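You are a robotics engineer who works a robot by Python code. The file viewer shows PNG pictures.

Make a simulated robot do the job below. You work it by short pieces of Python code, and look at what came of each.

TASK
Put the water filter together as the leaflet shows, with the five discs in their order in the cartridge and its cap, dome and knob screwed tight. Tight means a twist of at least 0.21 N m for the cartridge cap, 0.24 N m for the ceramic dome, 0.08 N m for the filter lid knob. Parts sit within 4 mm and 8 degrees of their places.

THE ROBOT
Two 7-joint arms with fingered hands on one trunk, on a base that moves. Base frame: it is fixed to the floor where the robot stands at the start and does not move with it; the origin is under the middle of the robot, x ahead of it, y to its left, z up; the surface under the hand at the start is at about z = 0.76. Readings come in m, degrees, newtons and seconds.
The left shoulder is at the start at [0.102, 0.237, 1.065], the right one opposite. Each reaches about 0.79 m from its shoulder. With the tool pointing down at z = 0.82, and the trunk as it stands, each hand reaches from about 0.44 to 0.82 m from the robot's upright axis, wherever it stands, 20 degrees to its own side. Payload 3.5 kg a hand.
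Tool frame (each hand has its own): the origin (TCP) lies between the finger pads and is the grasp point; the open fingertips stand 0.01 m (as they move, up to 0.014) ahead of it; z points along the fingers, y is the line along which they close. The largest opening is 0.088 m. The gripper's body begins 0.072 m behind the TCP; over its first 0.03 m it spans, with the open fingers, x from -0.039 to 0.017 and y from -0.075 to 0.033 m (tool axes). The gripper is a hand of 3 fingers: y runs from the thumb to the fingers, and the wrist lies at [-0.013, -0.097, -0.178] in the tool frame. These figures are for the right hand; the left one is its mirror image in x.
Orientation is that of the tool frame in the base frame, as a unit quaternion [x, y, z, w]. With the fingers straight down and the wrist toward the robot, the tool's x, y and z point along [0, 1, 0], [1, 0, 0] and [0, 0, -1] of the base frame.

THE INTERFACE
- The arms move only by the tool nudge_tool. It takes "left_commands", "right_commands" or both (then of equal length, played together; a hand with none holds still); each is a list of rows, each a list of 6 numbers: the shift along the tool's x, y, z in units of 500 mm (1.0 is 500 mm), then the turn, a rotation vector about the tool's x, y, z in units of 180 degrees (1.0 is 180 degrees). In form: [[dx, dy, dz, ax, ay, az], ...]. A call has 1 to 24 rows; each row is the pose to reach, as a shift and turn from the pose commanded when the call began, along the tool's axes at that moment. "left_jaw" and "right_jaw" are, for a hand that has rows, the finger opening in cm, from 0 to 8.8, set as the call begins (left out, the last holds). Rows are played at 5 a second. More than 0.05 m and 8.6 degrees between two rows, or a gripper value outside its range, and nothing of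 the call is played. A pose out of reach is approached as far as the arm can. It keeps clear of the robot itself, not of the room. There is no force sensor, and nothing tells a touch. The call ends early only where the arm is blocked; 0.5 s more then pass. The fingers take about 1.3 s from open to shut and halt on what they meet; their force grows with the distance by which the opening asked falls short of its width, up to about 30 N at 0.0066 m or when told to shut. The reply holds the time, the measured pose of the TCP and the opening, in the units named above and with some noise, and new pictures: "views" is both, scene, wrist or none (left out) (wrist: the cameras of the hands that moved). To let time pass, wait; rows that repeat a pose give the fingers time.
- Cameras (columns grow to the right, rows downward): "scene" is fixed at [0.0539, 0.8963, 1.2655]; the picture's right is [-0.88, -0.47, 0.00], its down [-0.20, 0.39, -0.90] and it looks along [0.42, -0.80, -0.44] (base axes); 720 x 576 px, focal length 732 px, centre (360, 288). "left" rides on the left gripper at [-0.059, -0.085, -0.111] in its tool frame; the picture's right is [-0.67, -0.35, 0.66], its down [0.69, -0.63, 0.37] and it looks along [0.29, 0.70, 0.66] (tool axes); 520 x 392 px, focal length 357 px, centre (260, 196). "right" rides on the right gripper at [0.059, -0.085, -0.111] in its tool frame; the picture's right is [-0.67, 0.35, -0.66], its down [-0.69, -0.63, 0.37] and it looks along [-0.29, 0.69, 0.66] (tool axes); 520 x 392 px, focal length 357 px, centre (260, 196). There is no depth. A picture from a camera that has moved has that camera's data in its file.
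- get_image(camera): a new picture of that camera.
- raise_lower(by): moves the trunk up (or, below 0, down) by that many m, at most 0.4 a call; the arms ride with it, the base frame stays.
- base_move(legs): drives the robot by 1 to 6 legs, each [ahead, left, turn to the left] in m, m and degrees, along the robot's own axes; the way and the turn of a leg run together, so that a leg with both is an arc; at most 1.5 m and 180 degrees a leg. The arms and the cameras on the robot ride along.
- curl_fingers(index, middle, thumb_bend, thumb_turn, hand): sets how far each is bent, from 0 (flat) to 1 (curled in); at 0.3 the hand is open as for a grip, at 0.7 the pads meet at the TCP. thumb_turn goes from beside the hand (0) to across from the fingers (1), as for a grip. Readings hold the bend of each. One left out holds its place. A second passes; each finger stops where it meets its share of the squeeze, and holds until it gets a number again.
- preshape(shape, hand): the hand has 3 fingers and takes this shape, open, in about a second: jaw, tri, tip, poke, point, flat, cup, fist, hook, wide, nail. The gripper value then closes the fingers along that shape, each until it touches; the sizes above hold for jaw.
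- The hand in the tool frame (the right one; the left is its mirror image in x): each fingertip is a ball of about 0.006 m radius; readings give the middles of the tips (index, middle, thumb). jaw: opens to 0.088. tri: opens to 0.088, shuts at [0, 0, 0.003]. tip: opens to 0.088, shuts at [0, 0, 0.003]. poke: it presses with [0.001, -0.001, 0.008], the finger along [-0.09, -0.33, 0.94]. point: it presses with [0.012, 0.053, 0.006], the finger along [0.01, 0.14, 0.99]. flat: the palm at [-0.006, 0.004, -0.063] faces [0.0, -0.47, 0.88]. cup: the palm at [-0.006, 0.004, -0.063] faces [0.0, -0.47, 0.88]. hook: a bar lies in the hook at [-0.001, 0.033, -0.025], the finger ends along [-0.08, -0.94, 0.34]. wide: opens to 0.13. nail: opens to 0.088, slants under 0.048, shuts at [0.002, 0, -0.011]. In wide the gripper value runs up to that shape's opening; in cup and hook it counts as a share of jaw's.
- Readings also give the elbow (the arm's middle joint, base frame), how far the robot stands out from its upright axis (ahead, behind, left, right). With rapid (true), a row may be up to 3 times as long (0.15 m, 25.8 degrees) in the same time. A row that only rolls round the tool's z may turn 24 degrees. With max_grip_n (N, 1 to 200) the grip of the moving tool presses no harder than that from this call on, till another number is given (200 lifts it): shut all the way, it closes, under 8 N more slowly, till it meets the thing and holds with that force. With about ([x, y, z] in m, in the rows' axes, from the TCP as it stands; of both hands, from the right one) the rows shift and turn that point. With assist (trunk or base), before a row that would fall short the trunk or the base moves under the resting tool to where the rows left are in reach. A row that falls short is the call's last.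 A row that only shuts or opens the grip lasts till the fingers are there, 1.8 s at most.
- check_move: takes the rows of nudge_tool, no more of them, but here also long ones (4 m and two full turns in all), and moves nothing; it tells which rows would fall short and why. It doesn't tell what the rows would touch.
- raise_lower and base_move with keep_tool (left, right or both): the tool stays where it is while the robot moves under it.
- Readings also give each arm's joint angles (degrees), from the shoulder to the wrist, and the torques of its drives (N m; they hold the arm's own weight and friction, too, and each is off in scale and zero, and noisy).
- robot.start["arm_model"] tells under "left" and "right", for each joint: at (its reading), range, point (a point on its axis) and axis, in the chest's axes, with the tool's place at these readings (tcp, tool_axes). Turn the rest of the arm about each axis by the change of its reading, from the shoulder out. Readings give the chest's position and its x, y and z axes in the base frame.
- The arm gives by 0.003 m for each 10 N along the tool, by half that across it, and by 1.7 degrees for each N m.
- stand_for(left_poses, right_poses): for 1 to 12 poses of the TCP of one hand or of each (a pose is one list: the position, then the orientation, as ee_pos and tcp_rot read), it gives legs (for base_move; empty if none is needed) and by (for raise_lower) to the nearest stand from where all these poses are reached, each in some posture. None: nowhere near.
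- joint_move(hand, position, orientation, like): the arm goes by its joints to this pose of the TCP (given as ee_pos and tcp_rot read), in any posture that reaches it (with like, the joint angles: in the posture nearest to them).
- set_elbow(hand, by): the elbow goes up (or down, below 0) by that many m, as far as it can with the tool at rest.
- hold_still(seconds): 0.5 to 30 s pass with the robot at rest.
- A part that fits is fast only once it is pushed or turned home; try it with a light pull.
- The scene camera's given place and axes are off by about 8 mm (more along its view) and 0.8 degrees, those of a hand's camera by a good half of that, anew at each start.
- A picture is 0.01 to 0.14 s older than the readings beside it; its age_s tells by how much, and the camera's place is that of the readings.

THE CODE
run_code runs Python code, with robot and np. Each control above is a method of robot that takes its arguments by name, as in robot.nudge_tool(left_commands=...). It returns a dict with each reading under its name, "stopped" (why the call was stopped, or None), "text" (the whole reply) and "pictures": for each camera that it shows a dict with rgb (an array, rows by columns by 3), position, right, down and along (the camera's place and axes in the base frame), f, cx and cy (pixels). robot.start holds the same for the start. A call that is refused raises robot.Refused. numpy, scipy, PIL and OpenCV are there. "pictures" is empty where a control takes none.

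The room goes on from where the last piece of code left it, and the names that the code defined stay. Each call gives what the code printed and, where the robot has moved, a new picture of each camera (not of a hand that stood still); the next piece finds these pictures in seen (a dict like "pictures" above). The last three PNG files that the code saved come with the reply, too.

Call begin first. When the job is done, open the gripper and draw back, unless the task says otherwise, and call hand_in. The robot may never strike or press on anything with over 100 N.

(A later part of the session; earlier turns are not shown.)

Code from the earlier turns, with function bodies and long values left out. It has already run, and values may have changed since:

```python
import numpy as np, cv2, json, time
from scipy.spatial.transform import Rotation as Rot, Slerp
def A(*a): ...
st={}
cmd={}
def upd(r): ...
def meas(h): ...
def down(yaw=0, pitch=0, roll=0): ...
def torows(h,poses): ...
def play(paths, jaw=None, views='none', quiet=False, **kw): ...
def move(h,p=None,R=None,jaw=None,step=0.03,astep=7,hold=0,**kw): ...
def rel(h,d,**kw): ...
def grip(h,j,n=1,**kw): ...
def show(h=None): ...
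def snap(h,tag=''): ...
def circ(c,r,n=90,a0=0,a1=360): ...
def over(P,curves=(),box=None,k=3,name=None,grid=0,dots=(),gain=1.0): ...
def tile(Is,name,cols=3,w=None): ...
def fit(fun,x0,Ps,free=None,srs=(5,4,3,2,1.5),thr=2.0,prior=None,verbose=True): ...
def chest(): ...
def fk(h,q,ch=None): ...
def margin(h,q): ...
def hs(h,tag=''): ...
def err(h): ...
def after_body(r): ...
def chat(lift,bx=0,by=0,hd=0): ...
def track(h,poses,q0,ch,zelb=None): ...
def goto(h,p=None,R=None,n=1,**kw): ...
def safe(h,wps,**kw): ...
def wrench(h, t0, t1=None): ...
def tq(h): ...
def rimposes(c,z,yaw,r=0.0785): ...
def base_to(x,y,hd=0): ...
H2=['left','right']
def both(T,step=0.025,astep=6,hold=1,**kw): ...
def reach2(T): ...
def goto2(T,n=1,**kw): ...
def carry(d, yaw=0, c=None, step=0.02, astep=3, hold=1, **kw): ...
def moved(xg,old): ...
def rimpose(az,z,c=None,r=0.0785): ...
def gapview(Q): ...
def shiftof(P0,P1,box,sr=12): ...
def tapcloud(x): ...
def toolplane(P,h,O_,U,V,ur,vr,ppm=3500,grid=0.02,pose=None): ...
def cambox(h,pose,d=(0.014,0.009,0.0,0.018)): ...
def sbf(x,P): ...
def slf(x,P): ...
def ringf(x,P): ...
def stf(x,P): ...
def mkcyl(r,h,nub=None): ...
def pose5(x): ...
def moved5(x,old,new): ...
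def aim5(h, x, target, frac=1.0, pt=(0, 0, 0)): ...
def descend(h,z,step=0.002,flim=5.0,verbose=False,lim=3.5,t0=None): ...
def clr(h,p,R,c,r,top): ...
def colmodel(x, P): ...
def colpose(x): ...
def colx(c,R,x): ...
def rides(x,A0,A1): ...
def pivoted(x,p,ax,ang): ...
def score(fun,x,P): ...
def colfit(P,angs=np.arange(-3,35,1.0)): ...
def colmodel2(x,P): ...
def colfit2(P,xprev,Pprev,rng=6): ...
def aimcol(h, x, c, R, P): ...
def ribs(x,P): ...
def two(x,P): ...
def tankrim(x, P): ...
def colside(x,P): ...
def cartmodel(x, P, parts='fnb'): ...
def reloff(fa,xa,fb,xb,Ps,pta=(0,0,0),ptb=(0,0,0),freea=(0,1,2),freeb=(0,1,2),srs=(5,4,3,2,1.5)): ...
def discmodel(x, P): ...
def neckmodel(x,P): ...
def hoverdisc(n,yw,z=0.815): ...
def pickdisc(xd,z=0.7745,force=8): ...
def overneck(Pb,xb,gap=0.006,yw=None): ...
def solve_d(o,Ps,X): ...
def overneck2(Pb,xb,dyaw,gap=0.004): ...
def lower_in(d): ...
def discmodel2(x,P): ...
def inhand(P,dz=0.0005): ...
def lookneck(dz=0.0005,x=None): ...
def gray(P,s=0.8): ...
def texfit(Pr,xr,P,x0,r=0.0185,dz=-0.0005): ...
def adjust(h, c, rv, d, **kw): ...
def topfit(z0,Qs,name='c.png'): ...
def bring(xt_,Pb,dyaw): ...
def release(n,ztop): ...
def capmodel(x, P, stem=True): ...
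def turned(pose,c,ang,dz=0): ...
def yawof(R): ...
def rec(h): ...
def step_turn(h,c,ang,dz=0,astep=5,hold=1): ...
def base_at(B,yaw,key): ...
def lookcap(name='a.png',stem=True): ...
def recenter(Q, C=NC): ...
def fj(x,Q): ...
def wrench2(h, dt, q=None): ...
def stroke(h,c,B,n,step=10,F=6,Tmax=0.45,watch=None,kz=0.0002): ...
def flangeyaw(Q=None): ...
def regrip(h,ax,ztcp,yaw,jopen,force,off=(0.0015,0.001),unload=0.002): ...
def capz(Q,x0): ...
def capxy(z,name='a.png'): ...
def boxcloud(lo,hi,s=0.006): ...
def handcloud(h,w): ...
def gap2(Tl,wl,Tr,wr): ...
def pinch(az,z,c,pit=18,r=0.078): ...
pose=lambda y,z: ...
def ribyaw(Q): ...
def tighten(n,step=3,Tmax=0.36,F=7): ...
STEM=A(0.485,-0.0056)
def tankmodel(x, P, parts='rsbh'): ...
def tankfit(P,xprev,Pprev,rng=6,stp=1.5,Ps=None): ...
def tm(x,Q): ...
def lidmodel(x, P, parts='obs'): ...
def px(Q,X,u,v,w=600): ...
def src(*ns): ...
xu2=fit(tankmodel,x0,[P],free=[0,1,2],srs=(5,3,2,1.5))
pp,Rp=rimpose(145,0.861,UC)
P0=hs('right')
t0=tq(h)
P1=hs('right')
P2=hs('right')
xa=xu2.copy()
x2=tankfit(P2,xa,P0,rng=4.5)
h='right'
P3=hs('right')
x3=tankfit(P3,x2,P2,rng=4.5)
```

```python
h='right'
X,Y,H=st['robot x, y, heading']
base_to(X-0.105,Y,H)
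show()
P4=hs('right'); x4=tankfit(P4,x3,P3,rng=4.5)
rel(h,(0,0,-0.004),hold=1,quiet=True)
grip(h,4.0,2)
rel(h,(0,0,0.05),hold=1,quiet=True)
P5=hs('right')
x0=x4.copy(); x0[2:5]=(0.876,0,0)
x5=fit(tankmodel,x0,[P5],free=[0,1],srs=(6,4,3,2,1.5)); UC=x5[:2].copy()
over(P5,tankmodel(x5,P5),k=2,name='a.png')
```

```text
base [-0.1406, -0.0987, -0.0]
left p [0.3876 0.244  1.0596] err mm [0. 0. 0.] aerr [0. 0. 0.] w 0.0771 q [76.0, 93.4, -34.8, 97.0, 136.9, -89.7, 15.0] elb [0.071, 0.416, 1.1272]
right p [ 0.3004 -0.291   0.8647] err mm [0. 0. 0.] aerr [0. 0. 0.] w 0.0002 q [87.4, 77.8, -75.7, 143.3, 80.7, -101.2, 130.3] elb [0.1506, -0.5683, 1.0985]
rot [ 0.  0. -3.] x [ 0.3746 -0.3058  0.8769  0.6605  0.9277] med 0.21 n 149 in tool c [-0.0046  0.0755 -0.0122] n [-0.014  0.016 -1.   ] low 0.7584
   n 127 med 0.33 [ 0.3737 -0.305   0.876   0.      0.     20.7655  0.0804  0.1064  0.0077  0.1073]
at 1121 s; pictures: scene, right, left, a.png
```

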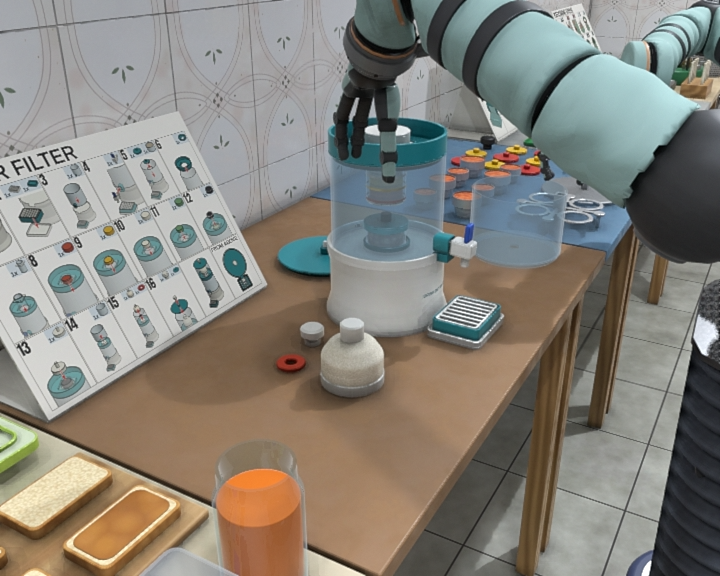

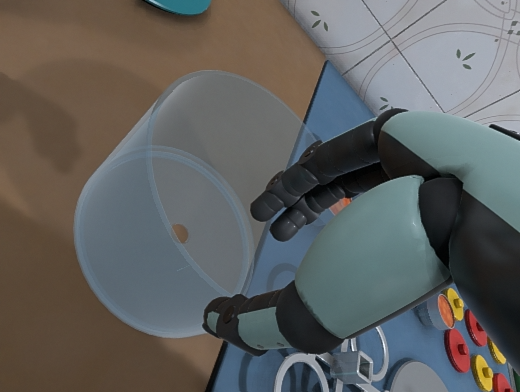

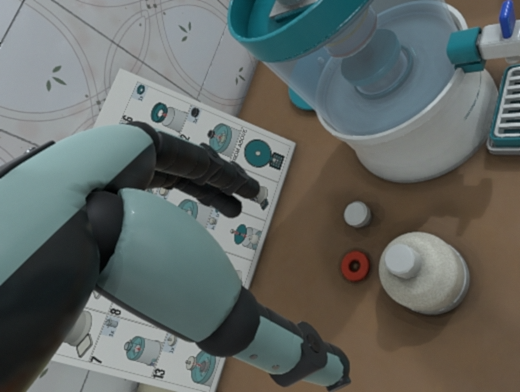

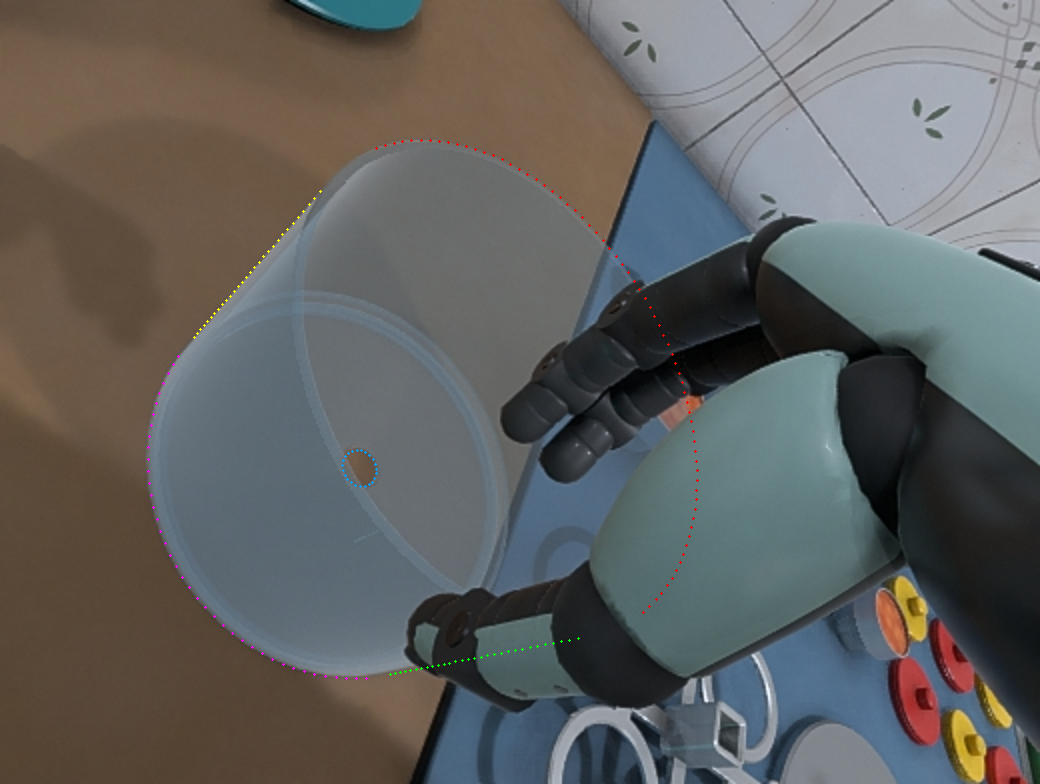

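```python
src('fk','ikopt')
TW_C=A(0.484,-0.0055)
def armgap(h,q,ch,top=1.03,c=TW_C,rad=0.08):
    P,M,pts,axs=fk(h,q,ch)
    S,E,Wr=pts[1],pts[3],pts[5]
    g=[]
    for a,b,r0,r1 in((S,E,0.055,0.06),(E,Wr,0.055,0.04)):
        for t in np.linspace(0,1,15):
            x=a+(b-a)*t; dr=max(0,np.hypot(*(x[:2]-c))-rad); dz=max(0,x[2]-top)
            g.append(np.hypot(dr,dz)-(r0+(r1-r0)*t))
    return min(g),E,Wr
print(armgap('left',st['left_joint angles'],chest()))
for bx,by,L in [(-0.14,-0.25,0.1),(-0.14,-0.2,0.15),(-0.12,-0.15,0.15),(-0.10,-0.15,0.2),(-0.10,-0.2,0.2),(-0.08,-0.2,0.15),(-0.10,-0.25,0.2),(-0.06,-0.15,0.2)]:
    ch=chat(L,bx,by); seq=[rimposes(UC,0.92,0),rimposes(UC,0.86,0),rimposes(UC,1.05,0),rimposes(UC,1.19,0),rimposes(STEM,1.19,0),rimposes(STEM,1.12,0)]
    print('---',bx,by,L)
    for h in H2:
        q0=A(st[h+'_joint angles']) if h=='left' else A(57,49,-57,74,92,-50,-4)
        ok=None
        for n in (6,4):
            qs=track(h,[s_[h] for s_ in seq[:n]],q0,ch)
            if qs is not None: ok=n;break
        if qs is None: print(h,'none'); continue
        print(h,ok,'margin',np.round([margin(h,q).min() for q in qs]),'q4',np.round([q[3] for q in qs]),'gap',np.round([armgap(h,q,ch)[0] for q in qs],3), qs[1].round())
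```

```text
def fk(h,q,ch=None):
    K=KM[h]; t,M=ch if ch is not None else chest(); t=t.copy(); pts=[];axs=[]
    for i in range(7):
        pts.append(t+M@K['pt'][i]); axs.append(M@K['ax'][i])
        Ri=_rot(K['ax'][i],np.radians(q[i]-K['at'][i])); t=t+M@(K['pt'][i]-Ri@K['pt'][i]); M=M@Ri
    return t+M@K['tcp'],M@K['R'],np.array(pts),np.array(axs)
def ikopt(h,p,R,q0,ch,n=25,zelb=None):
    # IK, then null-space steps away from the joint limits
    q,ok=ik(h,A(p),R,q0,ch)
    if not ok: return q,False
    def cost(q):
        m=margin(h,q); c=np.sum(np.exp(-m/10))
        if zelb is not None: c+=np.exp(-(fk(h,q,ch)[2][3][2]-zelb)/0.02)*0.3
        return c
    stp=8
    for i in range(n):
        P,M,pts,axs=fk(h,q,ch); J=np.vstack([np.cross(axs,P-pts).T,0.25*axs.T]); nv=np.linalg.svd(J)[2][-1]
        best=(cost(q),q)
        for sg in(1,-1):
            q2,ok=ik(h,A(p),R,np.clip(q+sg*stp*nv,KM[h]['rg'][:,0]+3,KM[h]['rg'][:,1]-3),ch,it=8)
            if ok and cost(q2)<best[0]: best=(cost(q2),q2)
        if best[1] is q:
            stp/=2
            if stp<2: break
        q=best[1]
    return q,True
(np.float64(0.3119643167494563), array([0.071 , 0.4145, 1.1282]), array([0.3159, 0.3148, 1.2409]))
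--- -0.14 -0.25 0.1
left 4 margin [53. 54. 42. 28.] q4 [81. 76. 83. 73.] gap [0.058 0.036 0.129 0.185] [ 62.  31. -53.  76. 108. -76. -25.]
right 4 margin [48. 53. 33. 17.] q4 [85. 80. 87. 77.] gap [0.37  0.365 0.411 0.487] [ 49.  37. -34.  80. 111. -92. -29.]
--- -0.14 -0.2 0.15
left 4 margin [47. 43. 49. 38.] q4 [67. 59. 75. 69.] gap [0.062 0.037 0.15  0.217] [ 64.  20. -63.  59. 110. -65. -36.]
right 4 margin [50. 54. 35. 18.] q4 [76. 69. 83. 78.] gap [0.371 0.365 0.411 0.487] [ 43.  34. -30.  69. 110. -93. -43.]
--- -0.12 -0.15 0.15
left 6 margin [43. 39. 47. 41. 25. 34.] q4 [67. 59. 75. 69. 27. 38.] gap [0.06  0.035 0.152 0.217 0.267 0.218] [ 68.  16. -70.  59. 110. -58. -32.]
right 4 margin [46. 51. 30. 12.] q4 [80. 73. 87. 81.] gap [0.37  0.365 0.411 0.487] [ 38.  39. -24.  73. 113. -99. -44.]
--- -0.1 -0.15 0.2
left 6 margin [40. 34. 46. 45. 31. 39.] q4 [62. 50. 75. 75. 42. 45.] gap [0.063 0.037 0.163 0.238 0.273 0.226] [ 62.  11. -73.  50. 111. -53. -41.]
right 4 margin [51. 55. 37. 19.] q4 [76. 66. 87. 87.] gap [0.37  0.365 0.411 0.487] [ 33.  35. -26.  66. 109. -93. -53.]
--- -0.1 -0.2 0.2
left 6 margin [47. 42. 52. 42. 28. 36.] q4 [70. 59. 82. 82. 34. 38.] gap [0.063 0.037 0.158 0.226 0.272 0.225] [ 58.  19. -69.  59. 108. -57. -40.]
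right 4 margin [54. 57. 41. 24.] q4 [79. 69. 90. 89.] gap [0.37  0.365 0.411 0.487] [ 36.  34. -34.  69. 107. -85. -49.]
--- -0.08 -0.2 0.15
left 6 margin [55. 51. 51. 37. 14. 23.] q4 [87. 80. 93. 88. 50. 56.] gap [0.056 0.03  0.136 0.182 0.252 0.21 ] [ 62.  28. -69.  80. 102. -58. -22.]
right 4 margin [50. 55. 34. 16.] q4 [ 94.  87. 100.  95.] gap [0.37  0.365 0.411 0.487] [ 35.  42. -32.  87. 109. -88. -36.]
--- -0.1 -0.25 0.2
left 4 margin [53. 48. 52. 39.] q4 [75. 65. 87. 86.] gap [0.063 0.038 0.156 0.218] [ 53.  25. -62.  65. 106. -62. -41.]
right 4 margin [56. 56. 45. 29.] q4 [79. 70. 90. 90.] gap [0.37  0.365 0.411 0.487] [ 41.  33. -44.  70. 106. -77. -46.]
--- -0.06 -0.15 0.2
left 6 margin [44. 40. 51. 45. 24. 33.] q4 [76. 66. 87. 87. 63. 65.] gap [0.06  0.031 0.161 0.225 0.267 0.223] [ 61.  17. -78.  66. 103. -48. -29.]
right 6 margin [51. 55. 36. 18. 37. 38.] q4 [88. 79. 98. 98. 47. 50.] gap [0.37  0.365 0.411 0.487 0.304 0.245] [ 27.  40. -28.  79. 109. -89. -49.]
at 1121 s; pictures: none, as the robot has not moved
```

```python
for bx,by,L,y0,y1 in [(-0.06,-0.15,0.2,10,0),(-0.06,-0.15,0.2,10,10),(-0.05,-0.13,0.2,10,10),(-0.05,-0.12,0.22,8,15),(-0.04,-0.14,0.22,8,15),(-0.05,-0.10,0.2,5,15)]:
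    ch=chat(L,bx,by); seq=[rimposes(UC,0.92,y0),rimposes(UC,0.86,y0),rimposes(UC,1.05,y0),rimposes(UC*0.8+0.2*A(STEM[:2]),1.185,y0),rimposes(STEM,1.185,y1),rimposes(STEM,1.12,y1)]
    print('---',bx,by,L,y0,y1)
    for h in H2:
        q0=A(st[h+'_joint angles']) if h=='left' else A(57,49,-57,74,92,-50,-4)
        qs=track(h,[s_[h] for s_ in seq],q0,ch)
        if qs is None: print(h,'none'); continue
        print(h,'margin',np.round([margin(h,q).min() for q in qs]),'q4',np.round([q[3] for q in qs]),'gap',np.round([armgap(h,q,ch)[0] for q in qs],3), qs[1].round())
```

```text
--- -0.06 -0.15 0.2 10 0
left margin [47. 42. 49. 47. 25. 33.] q4 [84. 75. 95. 97. 63. 65.] gap [0.075 0.051 0.173 0.24  0.265 0.222] [ 60.  19. -80.  75.  85. -43.  -6.]
right margin [46. 52. 30. 18. 37. 38.] q4 [79. 70. 90. 86. 48. 50.] gap [0.361 0.355 0.402 0.431 0.299 0.245] [ 32.  36. -27.  70. 112. -99. -56.]
--- -0.06 -0.15 0.2 10 10
left margin [47. 42. 49. 47. 31. 38.] q4 [84. 75. 95. 97. 75. 76.] gap [0.075 0.051 0.173 0.24  0.269 0.229] [ 60.  19. -80.  75.  85. -43.  -6.]
right margin [46. 52. 30. 18. 14. 22.] q4 [79. 70. 90. 86. 16. 24.] gap [0.361 0.355 0.402 0.431 0.3   0.244] [ 32.  36. -27.  70. 112. -99. -56.]
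--- -0.05 -0.13 0.2 10 10
left margin [44. 40. 49. 47. 32. 39.] q4 [84. 74. 95. 97. 79. 81.] gap [0.074 0.048 0.173 0.243 0.272 0.231] [ 61.  17. -82.  74.  82. -42.  -1.]
right margin [44. 51. 28. 16. 34. 35.] q4 [81. 72. 92. 89. 38. 41.] gap [0.361 0.355 0.402 0.431 0.293 0.242] [  29.   38.  -25.   72.  113. -101.  -57.]
--- -0.05 -0.12 0.22 8 15
left margin [41. 36. 49. 49. 38. 46.] q4 [77. 66. 90. 95. 85. 85.] gap [0.073 0.047 0.175 0.254 0.283 0.237] [ 62.  13. -85.  66.  89. -38. -12.]
right margin [47. 52. 31. 19. 23. 25.] q4 [78. 68. 91. 90. 25. 27.] gap [0.363 0.357 0.404 0.432 0.296 0.243] [ 28.  37. -24.  68. 112. -98. -60.]
--- -0.04 -0.14 0.22 8 15
left margin [45. 40. 48. 44. 36. 44.] q4 [ 83.  73.  96. 100.  87.  88.] gap [0.071 0.045 0.173 0.246 0.28  0.236] [ 59.  17. -82.  73.  84. -40.  -8.]
right margin [48. 53. 33. 21. 27. 29.] q4 [83. 73. 95. 94. 29. 31.] gap [0.363 0.357 0.404 0.432 0.296 0.244] [ 27.  38. -27.  73. 111. -95. -58.]
--- -0.05 -0.1 0.2 5 15
left margin [38. 33. 46. 48. 38. 45.] q4 [74. 64. 86. 90. 85. 87.] gap [0.067 0.039 0.17  0.244 0.279 0.237] [ 65.  10. -84.  64.  95. -41. -15.]
right margin [45. 51. 28. 16. 31. 34.] q4 [82. 73. 93. 92. 33. 36.] gap [0.366 0.36  0.407 0.434 0.287 0.239] [  26.   40.  -21.   73.  113. -100.  -56.]
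at 1121 s; pictures: none, as the robot has not moved
```

```python
safe('right',[(A(0.33,-0.32,0.97),down(10)),(A(0.34,-0.38,0.97),down(90))])
after_body(robot.raise_lower(by=0.2)); show()
base_to(-0.05,-0.13,0); show(); print(chest()[0])
T=rimposes(UC,1.17,8)
safe('right',[(T['right'][0]-[0,0,0.10],T['right'][1])],jaw=4.0)
safe('left',[(A(0.42,0.05,1.22),down(-60)),(A(0.37,-0.15,1.20),down(-80)),T['left']],jaw=4.0)
show()
Pl=hs('left');Pr=hs('right')
tile([over(P,[circ((*UC[:2],0.876),0.080)],k=1) for P in (Pl,Pr)],'a.png',2)
```

```text
left p [0.3873 0.244  1.258 ] err mm [0. 0. 0.] aerr [0. 0. 0.] w 0.0771 q [69.3, 75.3, -37.0, 82.0, 128.9, -95.2, 12.4] elb [0.067, 0.3856, 1.3147]
right p [ 0.3393 -0.3816  1.1678] err mm [0. 0. 0.] aerr [0. 0. 0.] w 0.0403 q [63.8, 69.1, -42.8, 82.2, 151.8, -105.2, -28.6] elb [0.0847, -0.5691, 1.2809]
base [-0.0558, -0.1314, 0.0]
left p [0.4807 0.2101 1.2575] err mm [0. 0. 0.] aerr [0. 0. 0.] w 0.0771 q [69.4, 75.5, -37.0, 82.2, 129.1, -95.3, 12.6] elb [0.1592, 0.3571, 1.3188]
right p [ 0.4334 -0.4136  1.1686] err mm [0. 0. 0.] aerr [0. 0. 0.] w 0.0403 q [63.8, 69.4, -42.7, 82.6, 151.9, -105.1, -28.5] elb [0.174, -0.5995, 1.281]
[-0.0659 -0.1287  1.2757]
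left p [ 0.3594 -0.2279  1.1715] err mm [-3.4202 -0.6448  1.5   ] aerr [0.22 0.13 0.26] w 0.0401 q [82.9, 26.6, -54.5, 94.2, 109.5, -83.6, 23.9] elb [0.2865, 0.1376, 1.2664]
right p [ 0.3804 -0.3847  1.0711] err mm [-4.2704 -1.9727  1.1   ] aerr [ 0.02 -0.34 -0.32] w 0.0403 q [49.2, 68.0, -40.7, 96.1, 141.7, -94.7, -37.0] elb [0.151, -0.6115, 1.2276]
at 1134 s; pictures: scene, right, left, a.png
```

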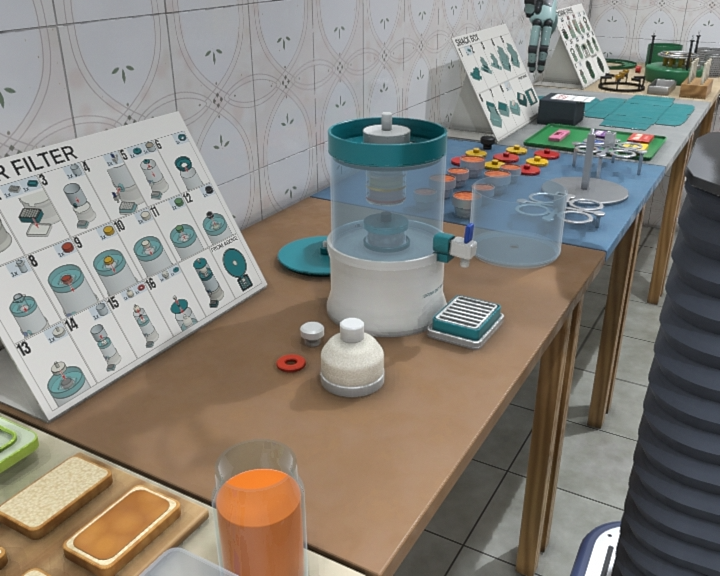

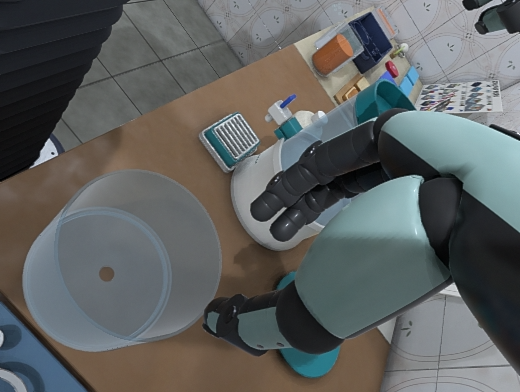

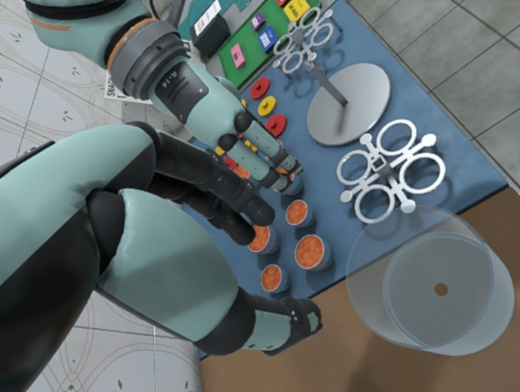

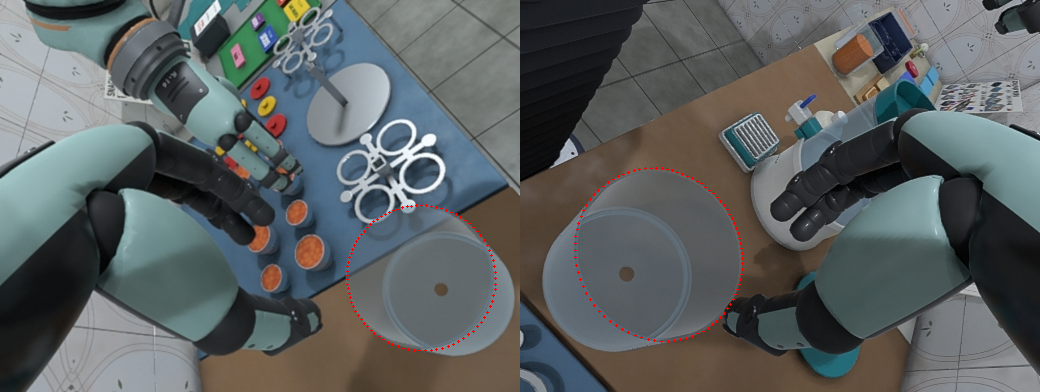

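```python
for z in (1.07,1.0,0.95,0.905):
    T=rimposes(UC,z,8)
    ok,t=reach2(T)
    if not ok: print(t); break
    r=both(T) if z>0.91 else goto2(T)
    g=armgap('left',st['left_joint angles'],chest()); print(z,'gap %.3f'%g[0],g[1].round(3),g[2].round(3),err('left')[0].round(1),err('right')[0].round(1))
    if g[0]<0.045 or r['stopped']: break
Pl=hs('left');Pr=hs('right'); Ps=snap('scene')
x0=x5.copy(); x0[5]=0
xs_=[fit(tankmodel,x0,Q,free=[0,1,2],srs=(5,3,2,1.5)) for Q in([Pl],[Pr],[Pl,Pr])]
tile([over(P,tankmodel(xs_[2],P),k=2) for P in (Pl,Pr)],'a.png',1); show()
```

```text
1.07 gap 0.167 [0.272 0.14  1.2  ] [ 0.356 -0.13   1.252] [-2.4  0.8  1.6] [-5.2 -2.   0.9]
1.0 gap 0.121 [0.256 0.139 1.158] [ 0.357 -0.129  1.181] [-1.8  2.9 -0.9] [-4.6  1.8  2.3]
0.95 gap 0.090 [0.242 0.133 1.132] [ 0.357 -0.131  1.131] [-1.6  1.2  0.6] [-4.9  1.4  1.7]
0.905 gap 0.064 [0.23  0.126 1.11 ] [ 0.359 -0.129  1.086] [-0.4 -0.2 -1.1] [0.9 0.8 1.1]
   n 123 med 0.30 [ 0.3748 -0.3075  0.8741  0.      0.      0.      0.0804  0.1064  0.0077  0.1073]
   n 132 med 0.36 [ 0.3742 -0.3064  0.8755  0.      0.      0.      0.0804  0.1064  0.0077  0.1073]
   n 243 med 0.49 [ 0.3745 -0.3067  0.8758  0.      0.      0.      0.0804  0.1064  0.0077  0.1073]
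left p [ 0.3624 -0.2275  0.9039] err mm [-0.4202 -0.2448 -1.1   ] aerr [-0.33 -0.14 -0.2 ] w 0.0401 q [54.8, 16.3, -64.1, 80.2, 81.4, -61.5, -1.5] elb [0.2318, 0.1309, 1.1081]
right p [ 0.3856 -0.3819  0.9061] err mm [0.9296 0.8273 1.1   ] aerr [-0.12  0.11  0.38] w 0.0403 q [37.5, 53.1, -43.1, 81.0, 125.5, -86.5, -54.8] elb [0.1456, -0.5769, 1.1391]
at 1140 s; pictures: scene, right, left, a.png
```

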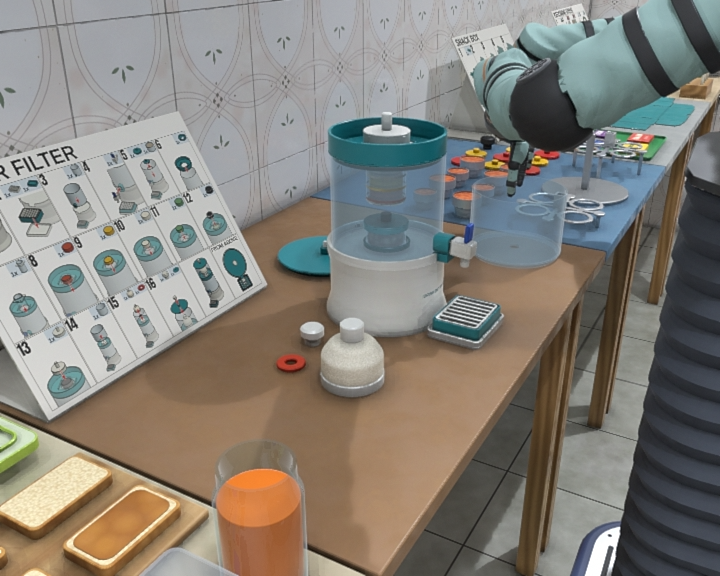

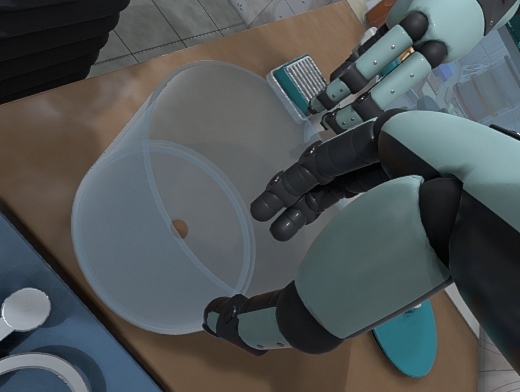

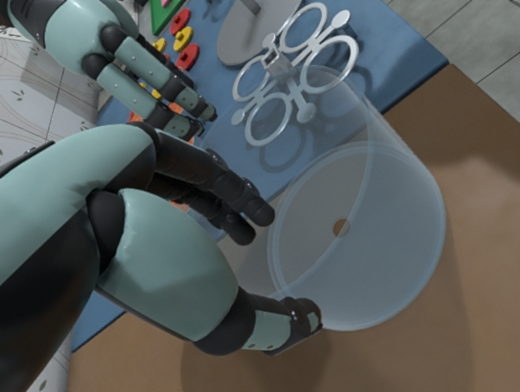

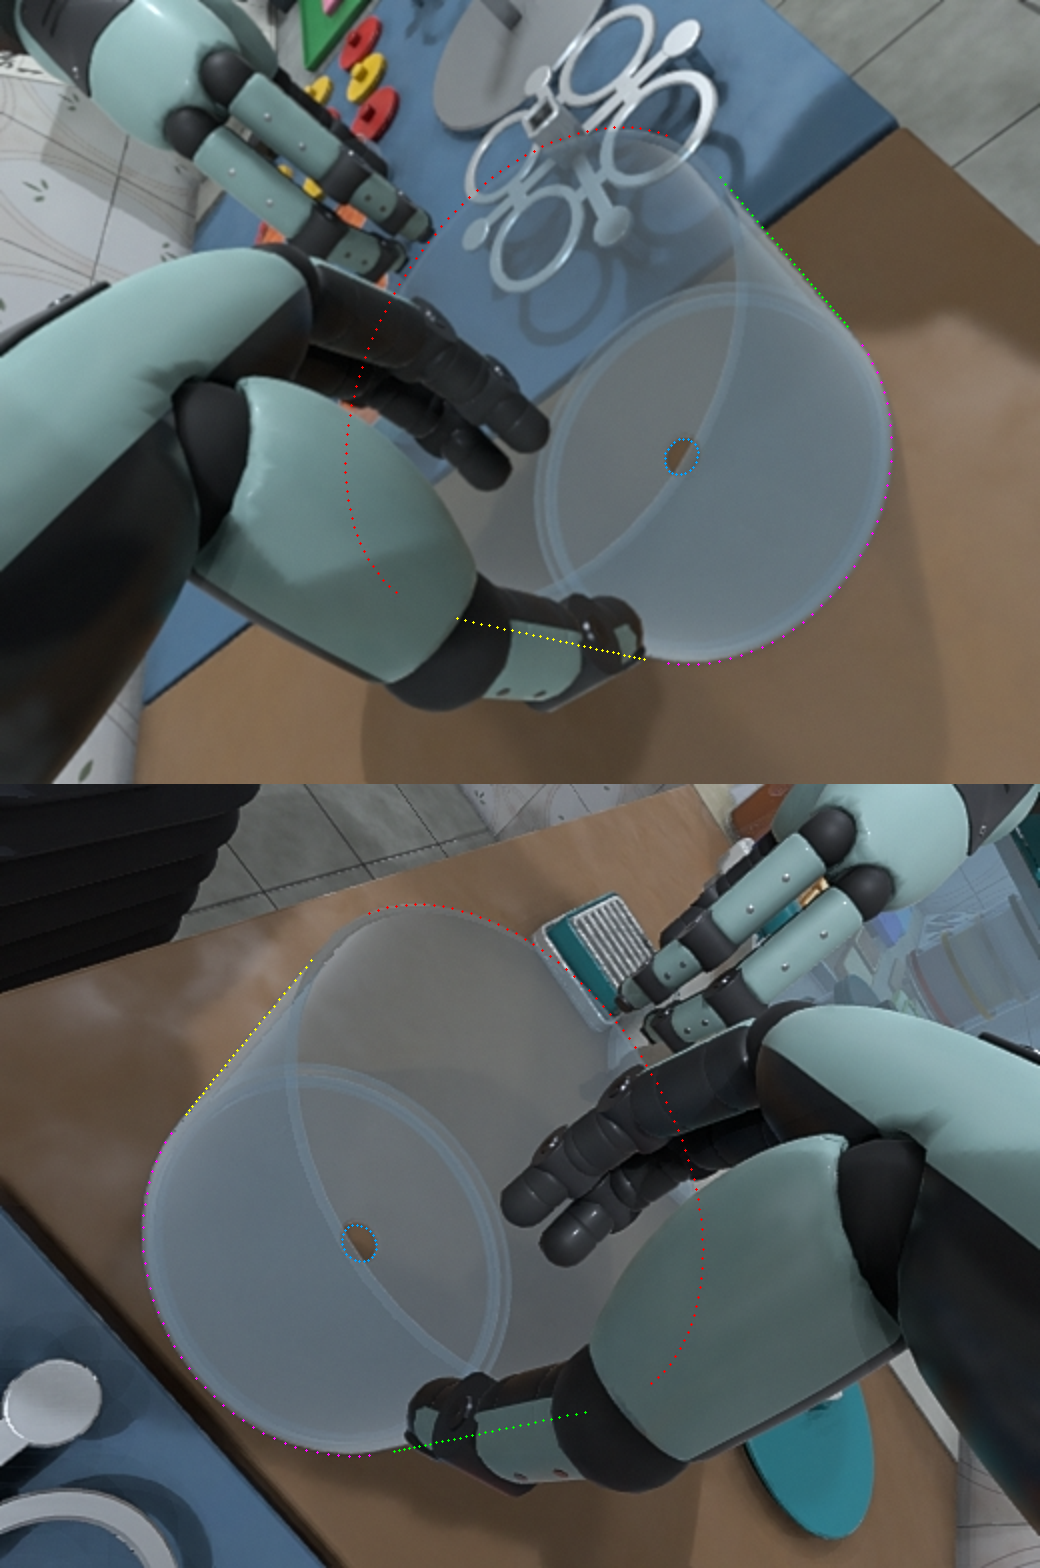

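```python
UC=A(0.3745,-0.3067)
T=rimposes(UC,0.858,8,r=0.0775)
print(reach2(T)[0])
r=goto2(T,step=0.015); print(armgap('left',st['left_joint angles'],chest())[0],err('left'),err('right'))
Pl0=hs('left');Pr0=hs('right')
play({h:[cmd[h]] for h in H2},0,max_grip_n=18); print([st[h+'_grip_width'] for h in H2],err('left'),err('right'))
carry((0,0,0.012),step=0.006)
print([st[h+'_grip_width'] for h in H2],err('left'),err('right'))
Pl=hs('left');Pr=hs('right')
x0=xs_[2].copy(); x0[2]+=0.011
xh=fit(tankmodel,x0,[Pl,Pr],free=range(5),srs=(6,4,3,2,1.5))
tile([over(P,tankmodel(xh,P),k=2) for P in (Pl,Pr)],'a.png',1)
```

```text
True
0.051348758715877615 (array([ 0.1859, -1.0458, -0.9   ]), array([ 0.2206,  0.1303, -0.2042])) (array([1.6141, 0.4458, 1.9   ]), array([-0.1303,  0.2206, -0.4328]))
[0.0001, 0.0] (array([ 0.0859, -1.2458, -1.1   ]), array([ 0.2206,  0.1303, -0.3185])) (array([1.6141, 0.5458, 1.6   ]), array([-0.1303,  0.2206, -0.3185]))
[0.0001, 0.0] (array([-0.0141, -0.2458,  1.5   ]), array([ 0.2206,  0.1303, -0.2042])) (array([ 0.7141,  0.2458, -0.3   ]), array([-0.1303,  0.2206, -0.3185]))
   n 252 med 0.32 [ 0.375  -0.3074  0.887   0.4725  1.4946  0.      0.0804  0.1064  0.0077  0.1073]
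at 1145 s; pictures: scene, right, left, a.png
```

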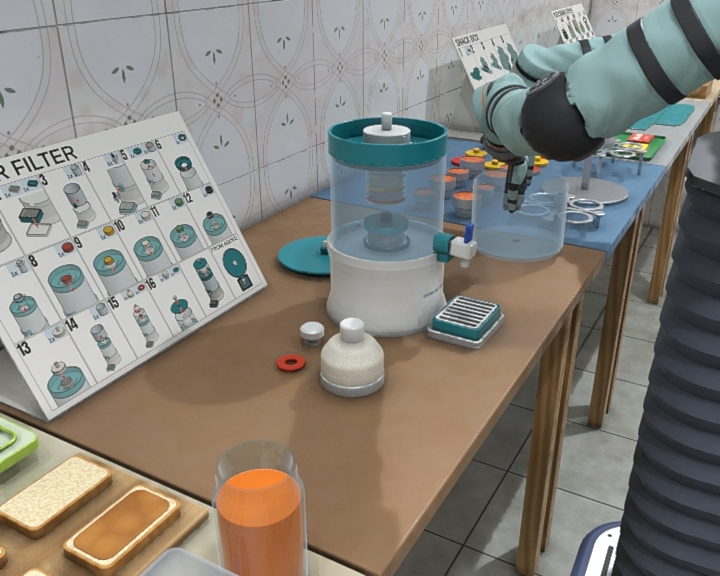

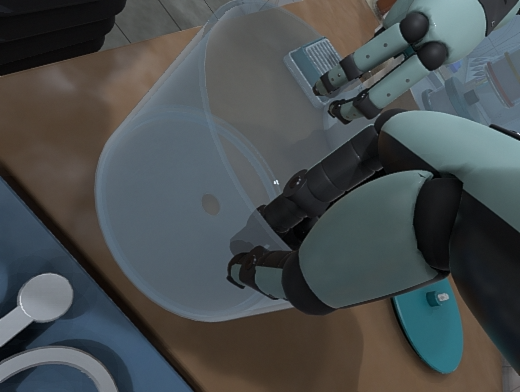

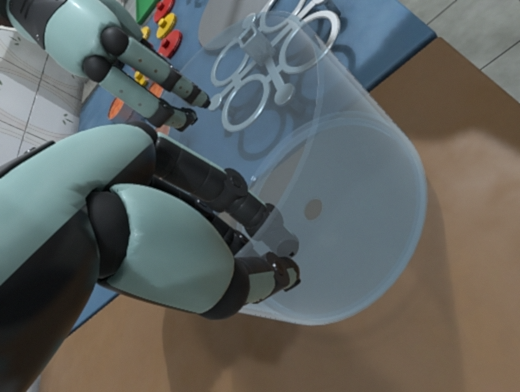

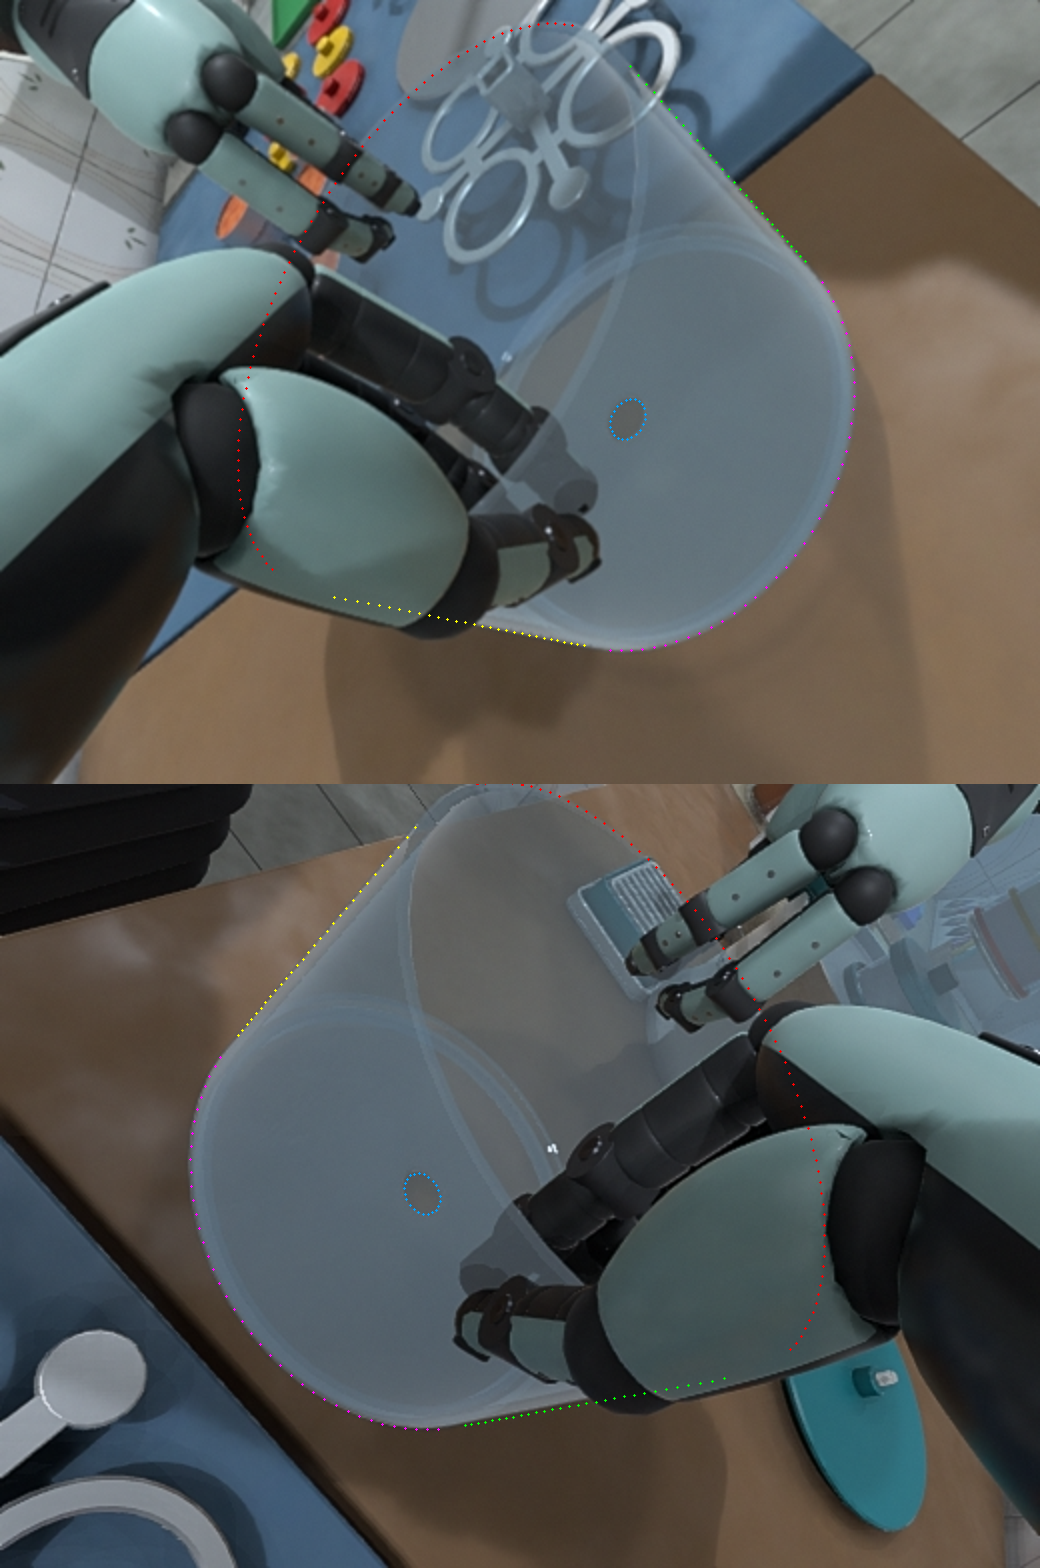

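```python
def carry_rot(rv,c,d=(0,0,0),hold=1):
    Q=Rot.from_rotvec(np.radians(A(rv))); c=A(c)
    P={h:[(c+A(d)+Q.apply(cmd[h][0]-c),Q*cmd[h][1])]*(1+hold) for h in H2}
    return play(P,quiet=True)
def midpose():
    (pl,Rl),(pr,Rr)=meas('left'),meas('right')
    Rm=Rot.concatenate([Rl*down(-90).inv(),Rr*down(90).inv()]).mean()
    return (pl+pr)/2,Rm
M0=midpose()
upd(robot.hold_still(seconds=5))
Pl=hs('left');Pr=hs('right')
xh2=fit(tankmodel,xh,[Pl,Pr],free=range(5),srs=(4,3,2,1.5))
seq=[rimposes(UC,1.05,8,0.0775),rimposes(UC*0.85+0.15*A(STEM[:2]),1.18,8,0.0775),rimposes(STEM,1.18,4,0.0775),rimposes(STEM,1.11,4,0.0775)]
r=robot.check_move(**{h+'_commands':torows(h,[s_[h] for s_ in seq]) for h in H2}); print(r['text'][:400])
```

```text
n 254 med 0.30 [ 0.3749 -0.3078  0.8869  0.457   1.6211  0.      0.0804  0.1064  0.0077  0.1073]
every row is in reach
left fingertips at the last pose, as now bent (base frame): [[0.473, 0.067, 1.109], [0.488, 0.067, 1.107], [0.478, 0.077, 1.109]]
right fingertips at the last pose, as now bent (base frame): [[0.485, -0.081, 1.107], [0.499, -0.079, 1.108], [0.491, -0.09, 1.109]]
at 1150 s; pictures: scene
```

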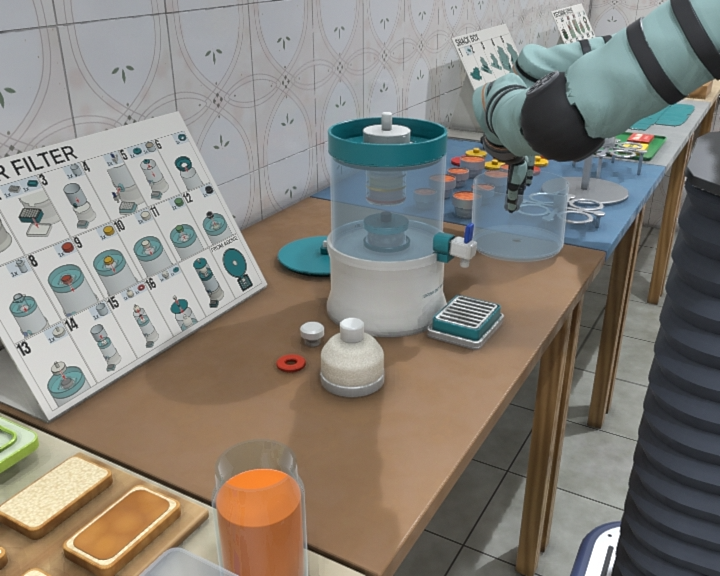

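```python
def ridefit(x,Mprev,srs=(5,4,3,2,1.5),fun=None,extra=()):
    Pl=hs('left');Pr=hs('right'); M=midpose()
    x0=rides(x,Mprev,M)
    xn=fit(fun or tankmodel,x0,[Pl,Pr]+list(extra),free=range(5),srs=srs,verbose=False)
    c,R=colpose(xn); print('x',xn[:5].round(4),'pred',x0[:5].round(4),'med %.2f'%fit.med,'hole',(c+R.apply([0,0,-xn[9]])).round(4),'in hands',M[1].inv().apply(c-M[0]).round(4))
    return xn,M,Pl,Pr
M0=midpose()
carry((0,0,1.05-cmd['left'][0][2]),step=0.025,hold=0)
d=(A(STEM[:2])-UC)*0.15
carry((d[0],d[1],0.13),step=0.025)
xh3,M3,Pl,Pr=ridefit(xh2,M0)
tile([over(P,tankmodel(xh3,P),k=1) for P in (Pl,Pr)],'a.png',2); show()
```

```text
x [ 0.3892 -0.2614  1.1975 -0.6624  0.9026] pred [ 0.389  -0.2622  1.1967  0.3504  1.4991] med 0.33 hole [ 0.3875 -0.2626  1.0903] in hands [-0.     -0.0002  0.0173]
left p [ 0.3763 -0.1852  1.1799] err mm [-3.9891 -0.4108 -0.1   ] aerr [ 0.12 -0.11 -0.2 ] w 0.0001 q [80.7, 32.3, -51.9, 95.4, 114.0, -85.7, 19.2] elb [0.2793, 0.1709, 1.2676]
right p [ 0.4021 -0.3372  1.1806] err mm [0.2391 1.0808 0.6   ] aerr [-0.24  0.21 -0.32] w 0.0 q [67.4, 64.6, -43.9, 91.7, 150.9, -103.8, -22.2] elb [0.1941, -0.5855, 1.2783]
at 1153 s; pictures: scene, right, left, a.png
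```

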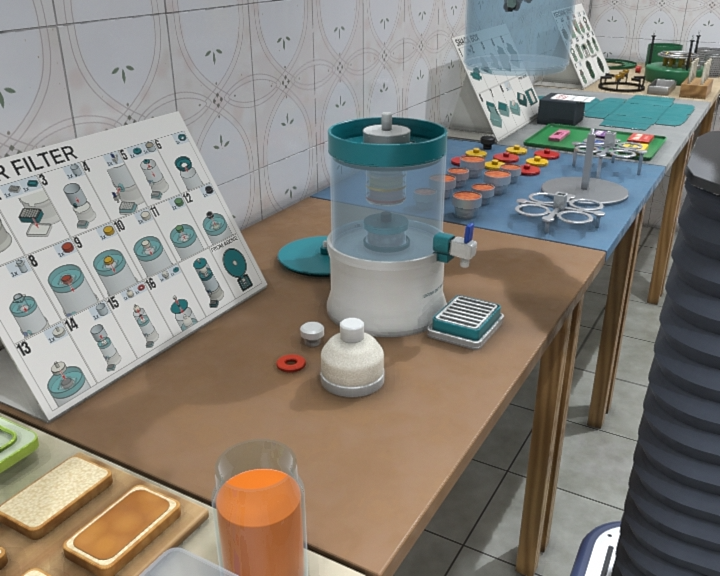

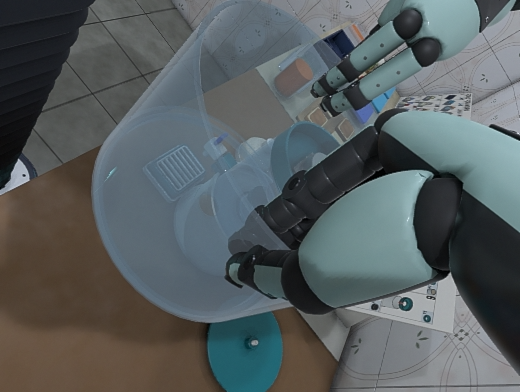

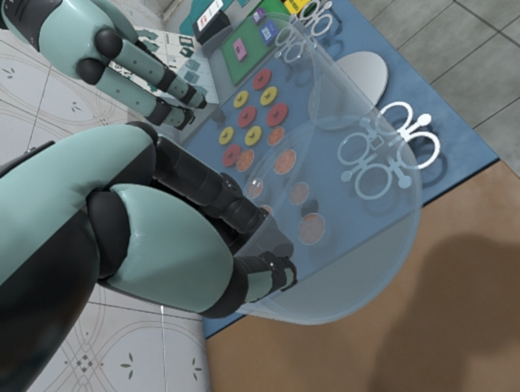

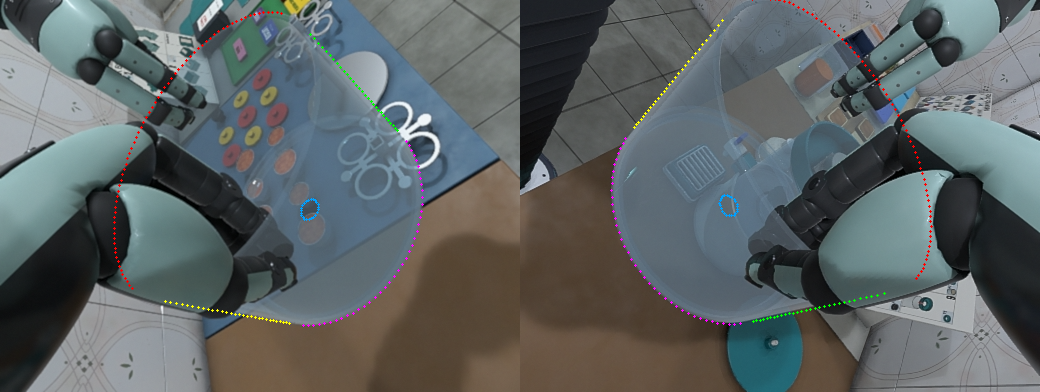

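```python
c,R=colpose(xh3); hole=c+R.apply([0,0,-xh3[9]])
d=A(STEM[0]-hole[0],STEM[1]-hole[1],0)
carry(d,yaw=-4,step=0.02)
xh4,M4,Pl,Pr=ridefit(xh3,M3)
Ps=snap('scene')
cur=lambda x,P:tankmodel(x,P)+[circ((STEM[0],STEM[1],1.051),0.007,24)]
tile([over(P,cur(xh4,P),k=2) for P in (Pl,Pr)],'a.png',1); show()
over(Ps,cur(xh4,Ps),box=(300,0,480,200),k=5,name='b.png')
```

```text
x [ 0.4883 -0.0074  1.1985  1.3229  0.9963] pred [ 0.4894 -0.006   1.1988 -0.316   0.9528] med 0.41 hole [ 0.4865 -0.0049  1.0913] in hands [-0.0011 -0.0015  0.017 ]
left p [0.483  0.0708 1.1806] err mm [-0.1376 -2.0246  0.6   ] aerr [ 0.12 -0.11 -0.22] w 0.0006 q [71.3, 52.1, -39.9, 72.5, 140.1, -107.2, -17.2] elb [0.237, 0.2748, 1.2658]
right p [ 0.4957 -0.0823  1.1825] err mm [ 1.7502 -0.5022  2.5   ] aerr [0.34 0.24 0.01] w 0.0 q [89.9, 20.0, -52.0, 48.0, 132.6, -96.1, -20.6] elb [0.2892, -0.3499, 1.2985]
at 1158 s; pictures: scene, right, left, a.png, b.png
```

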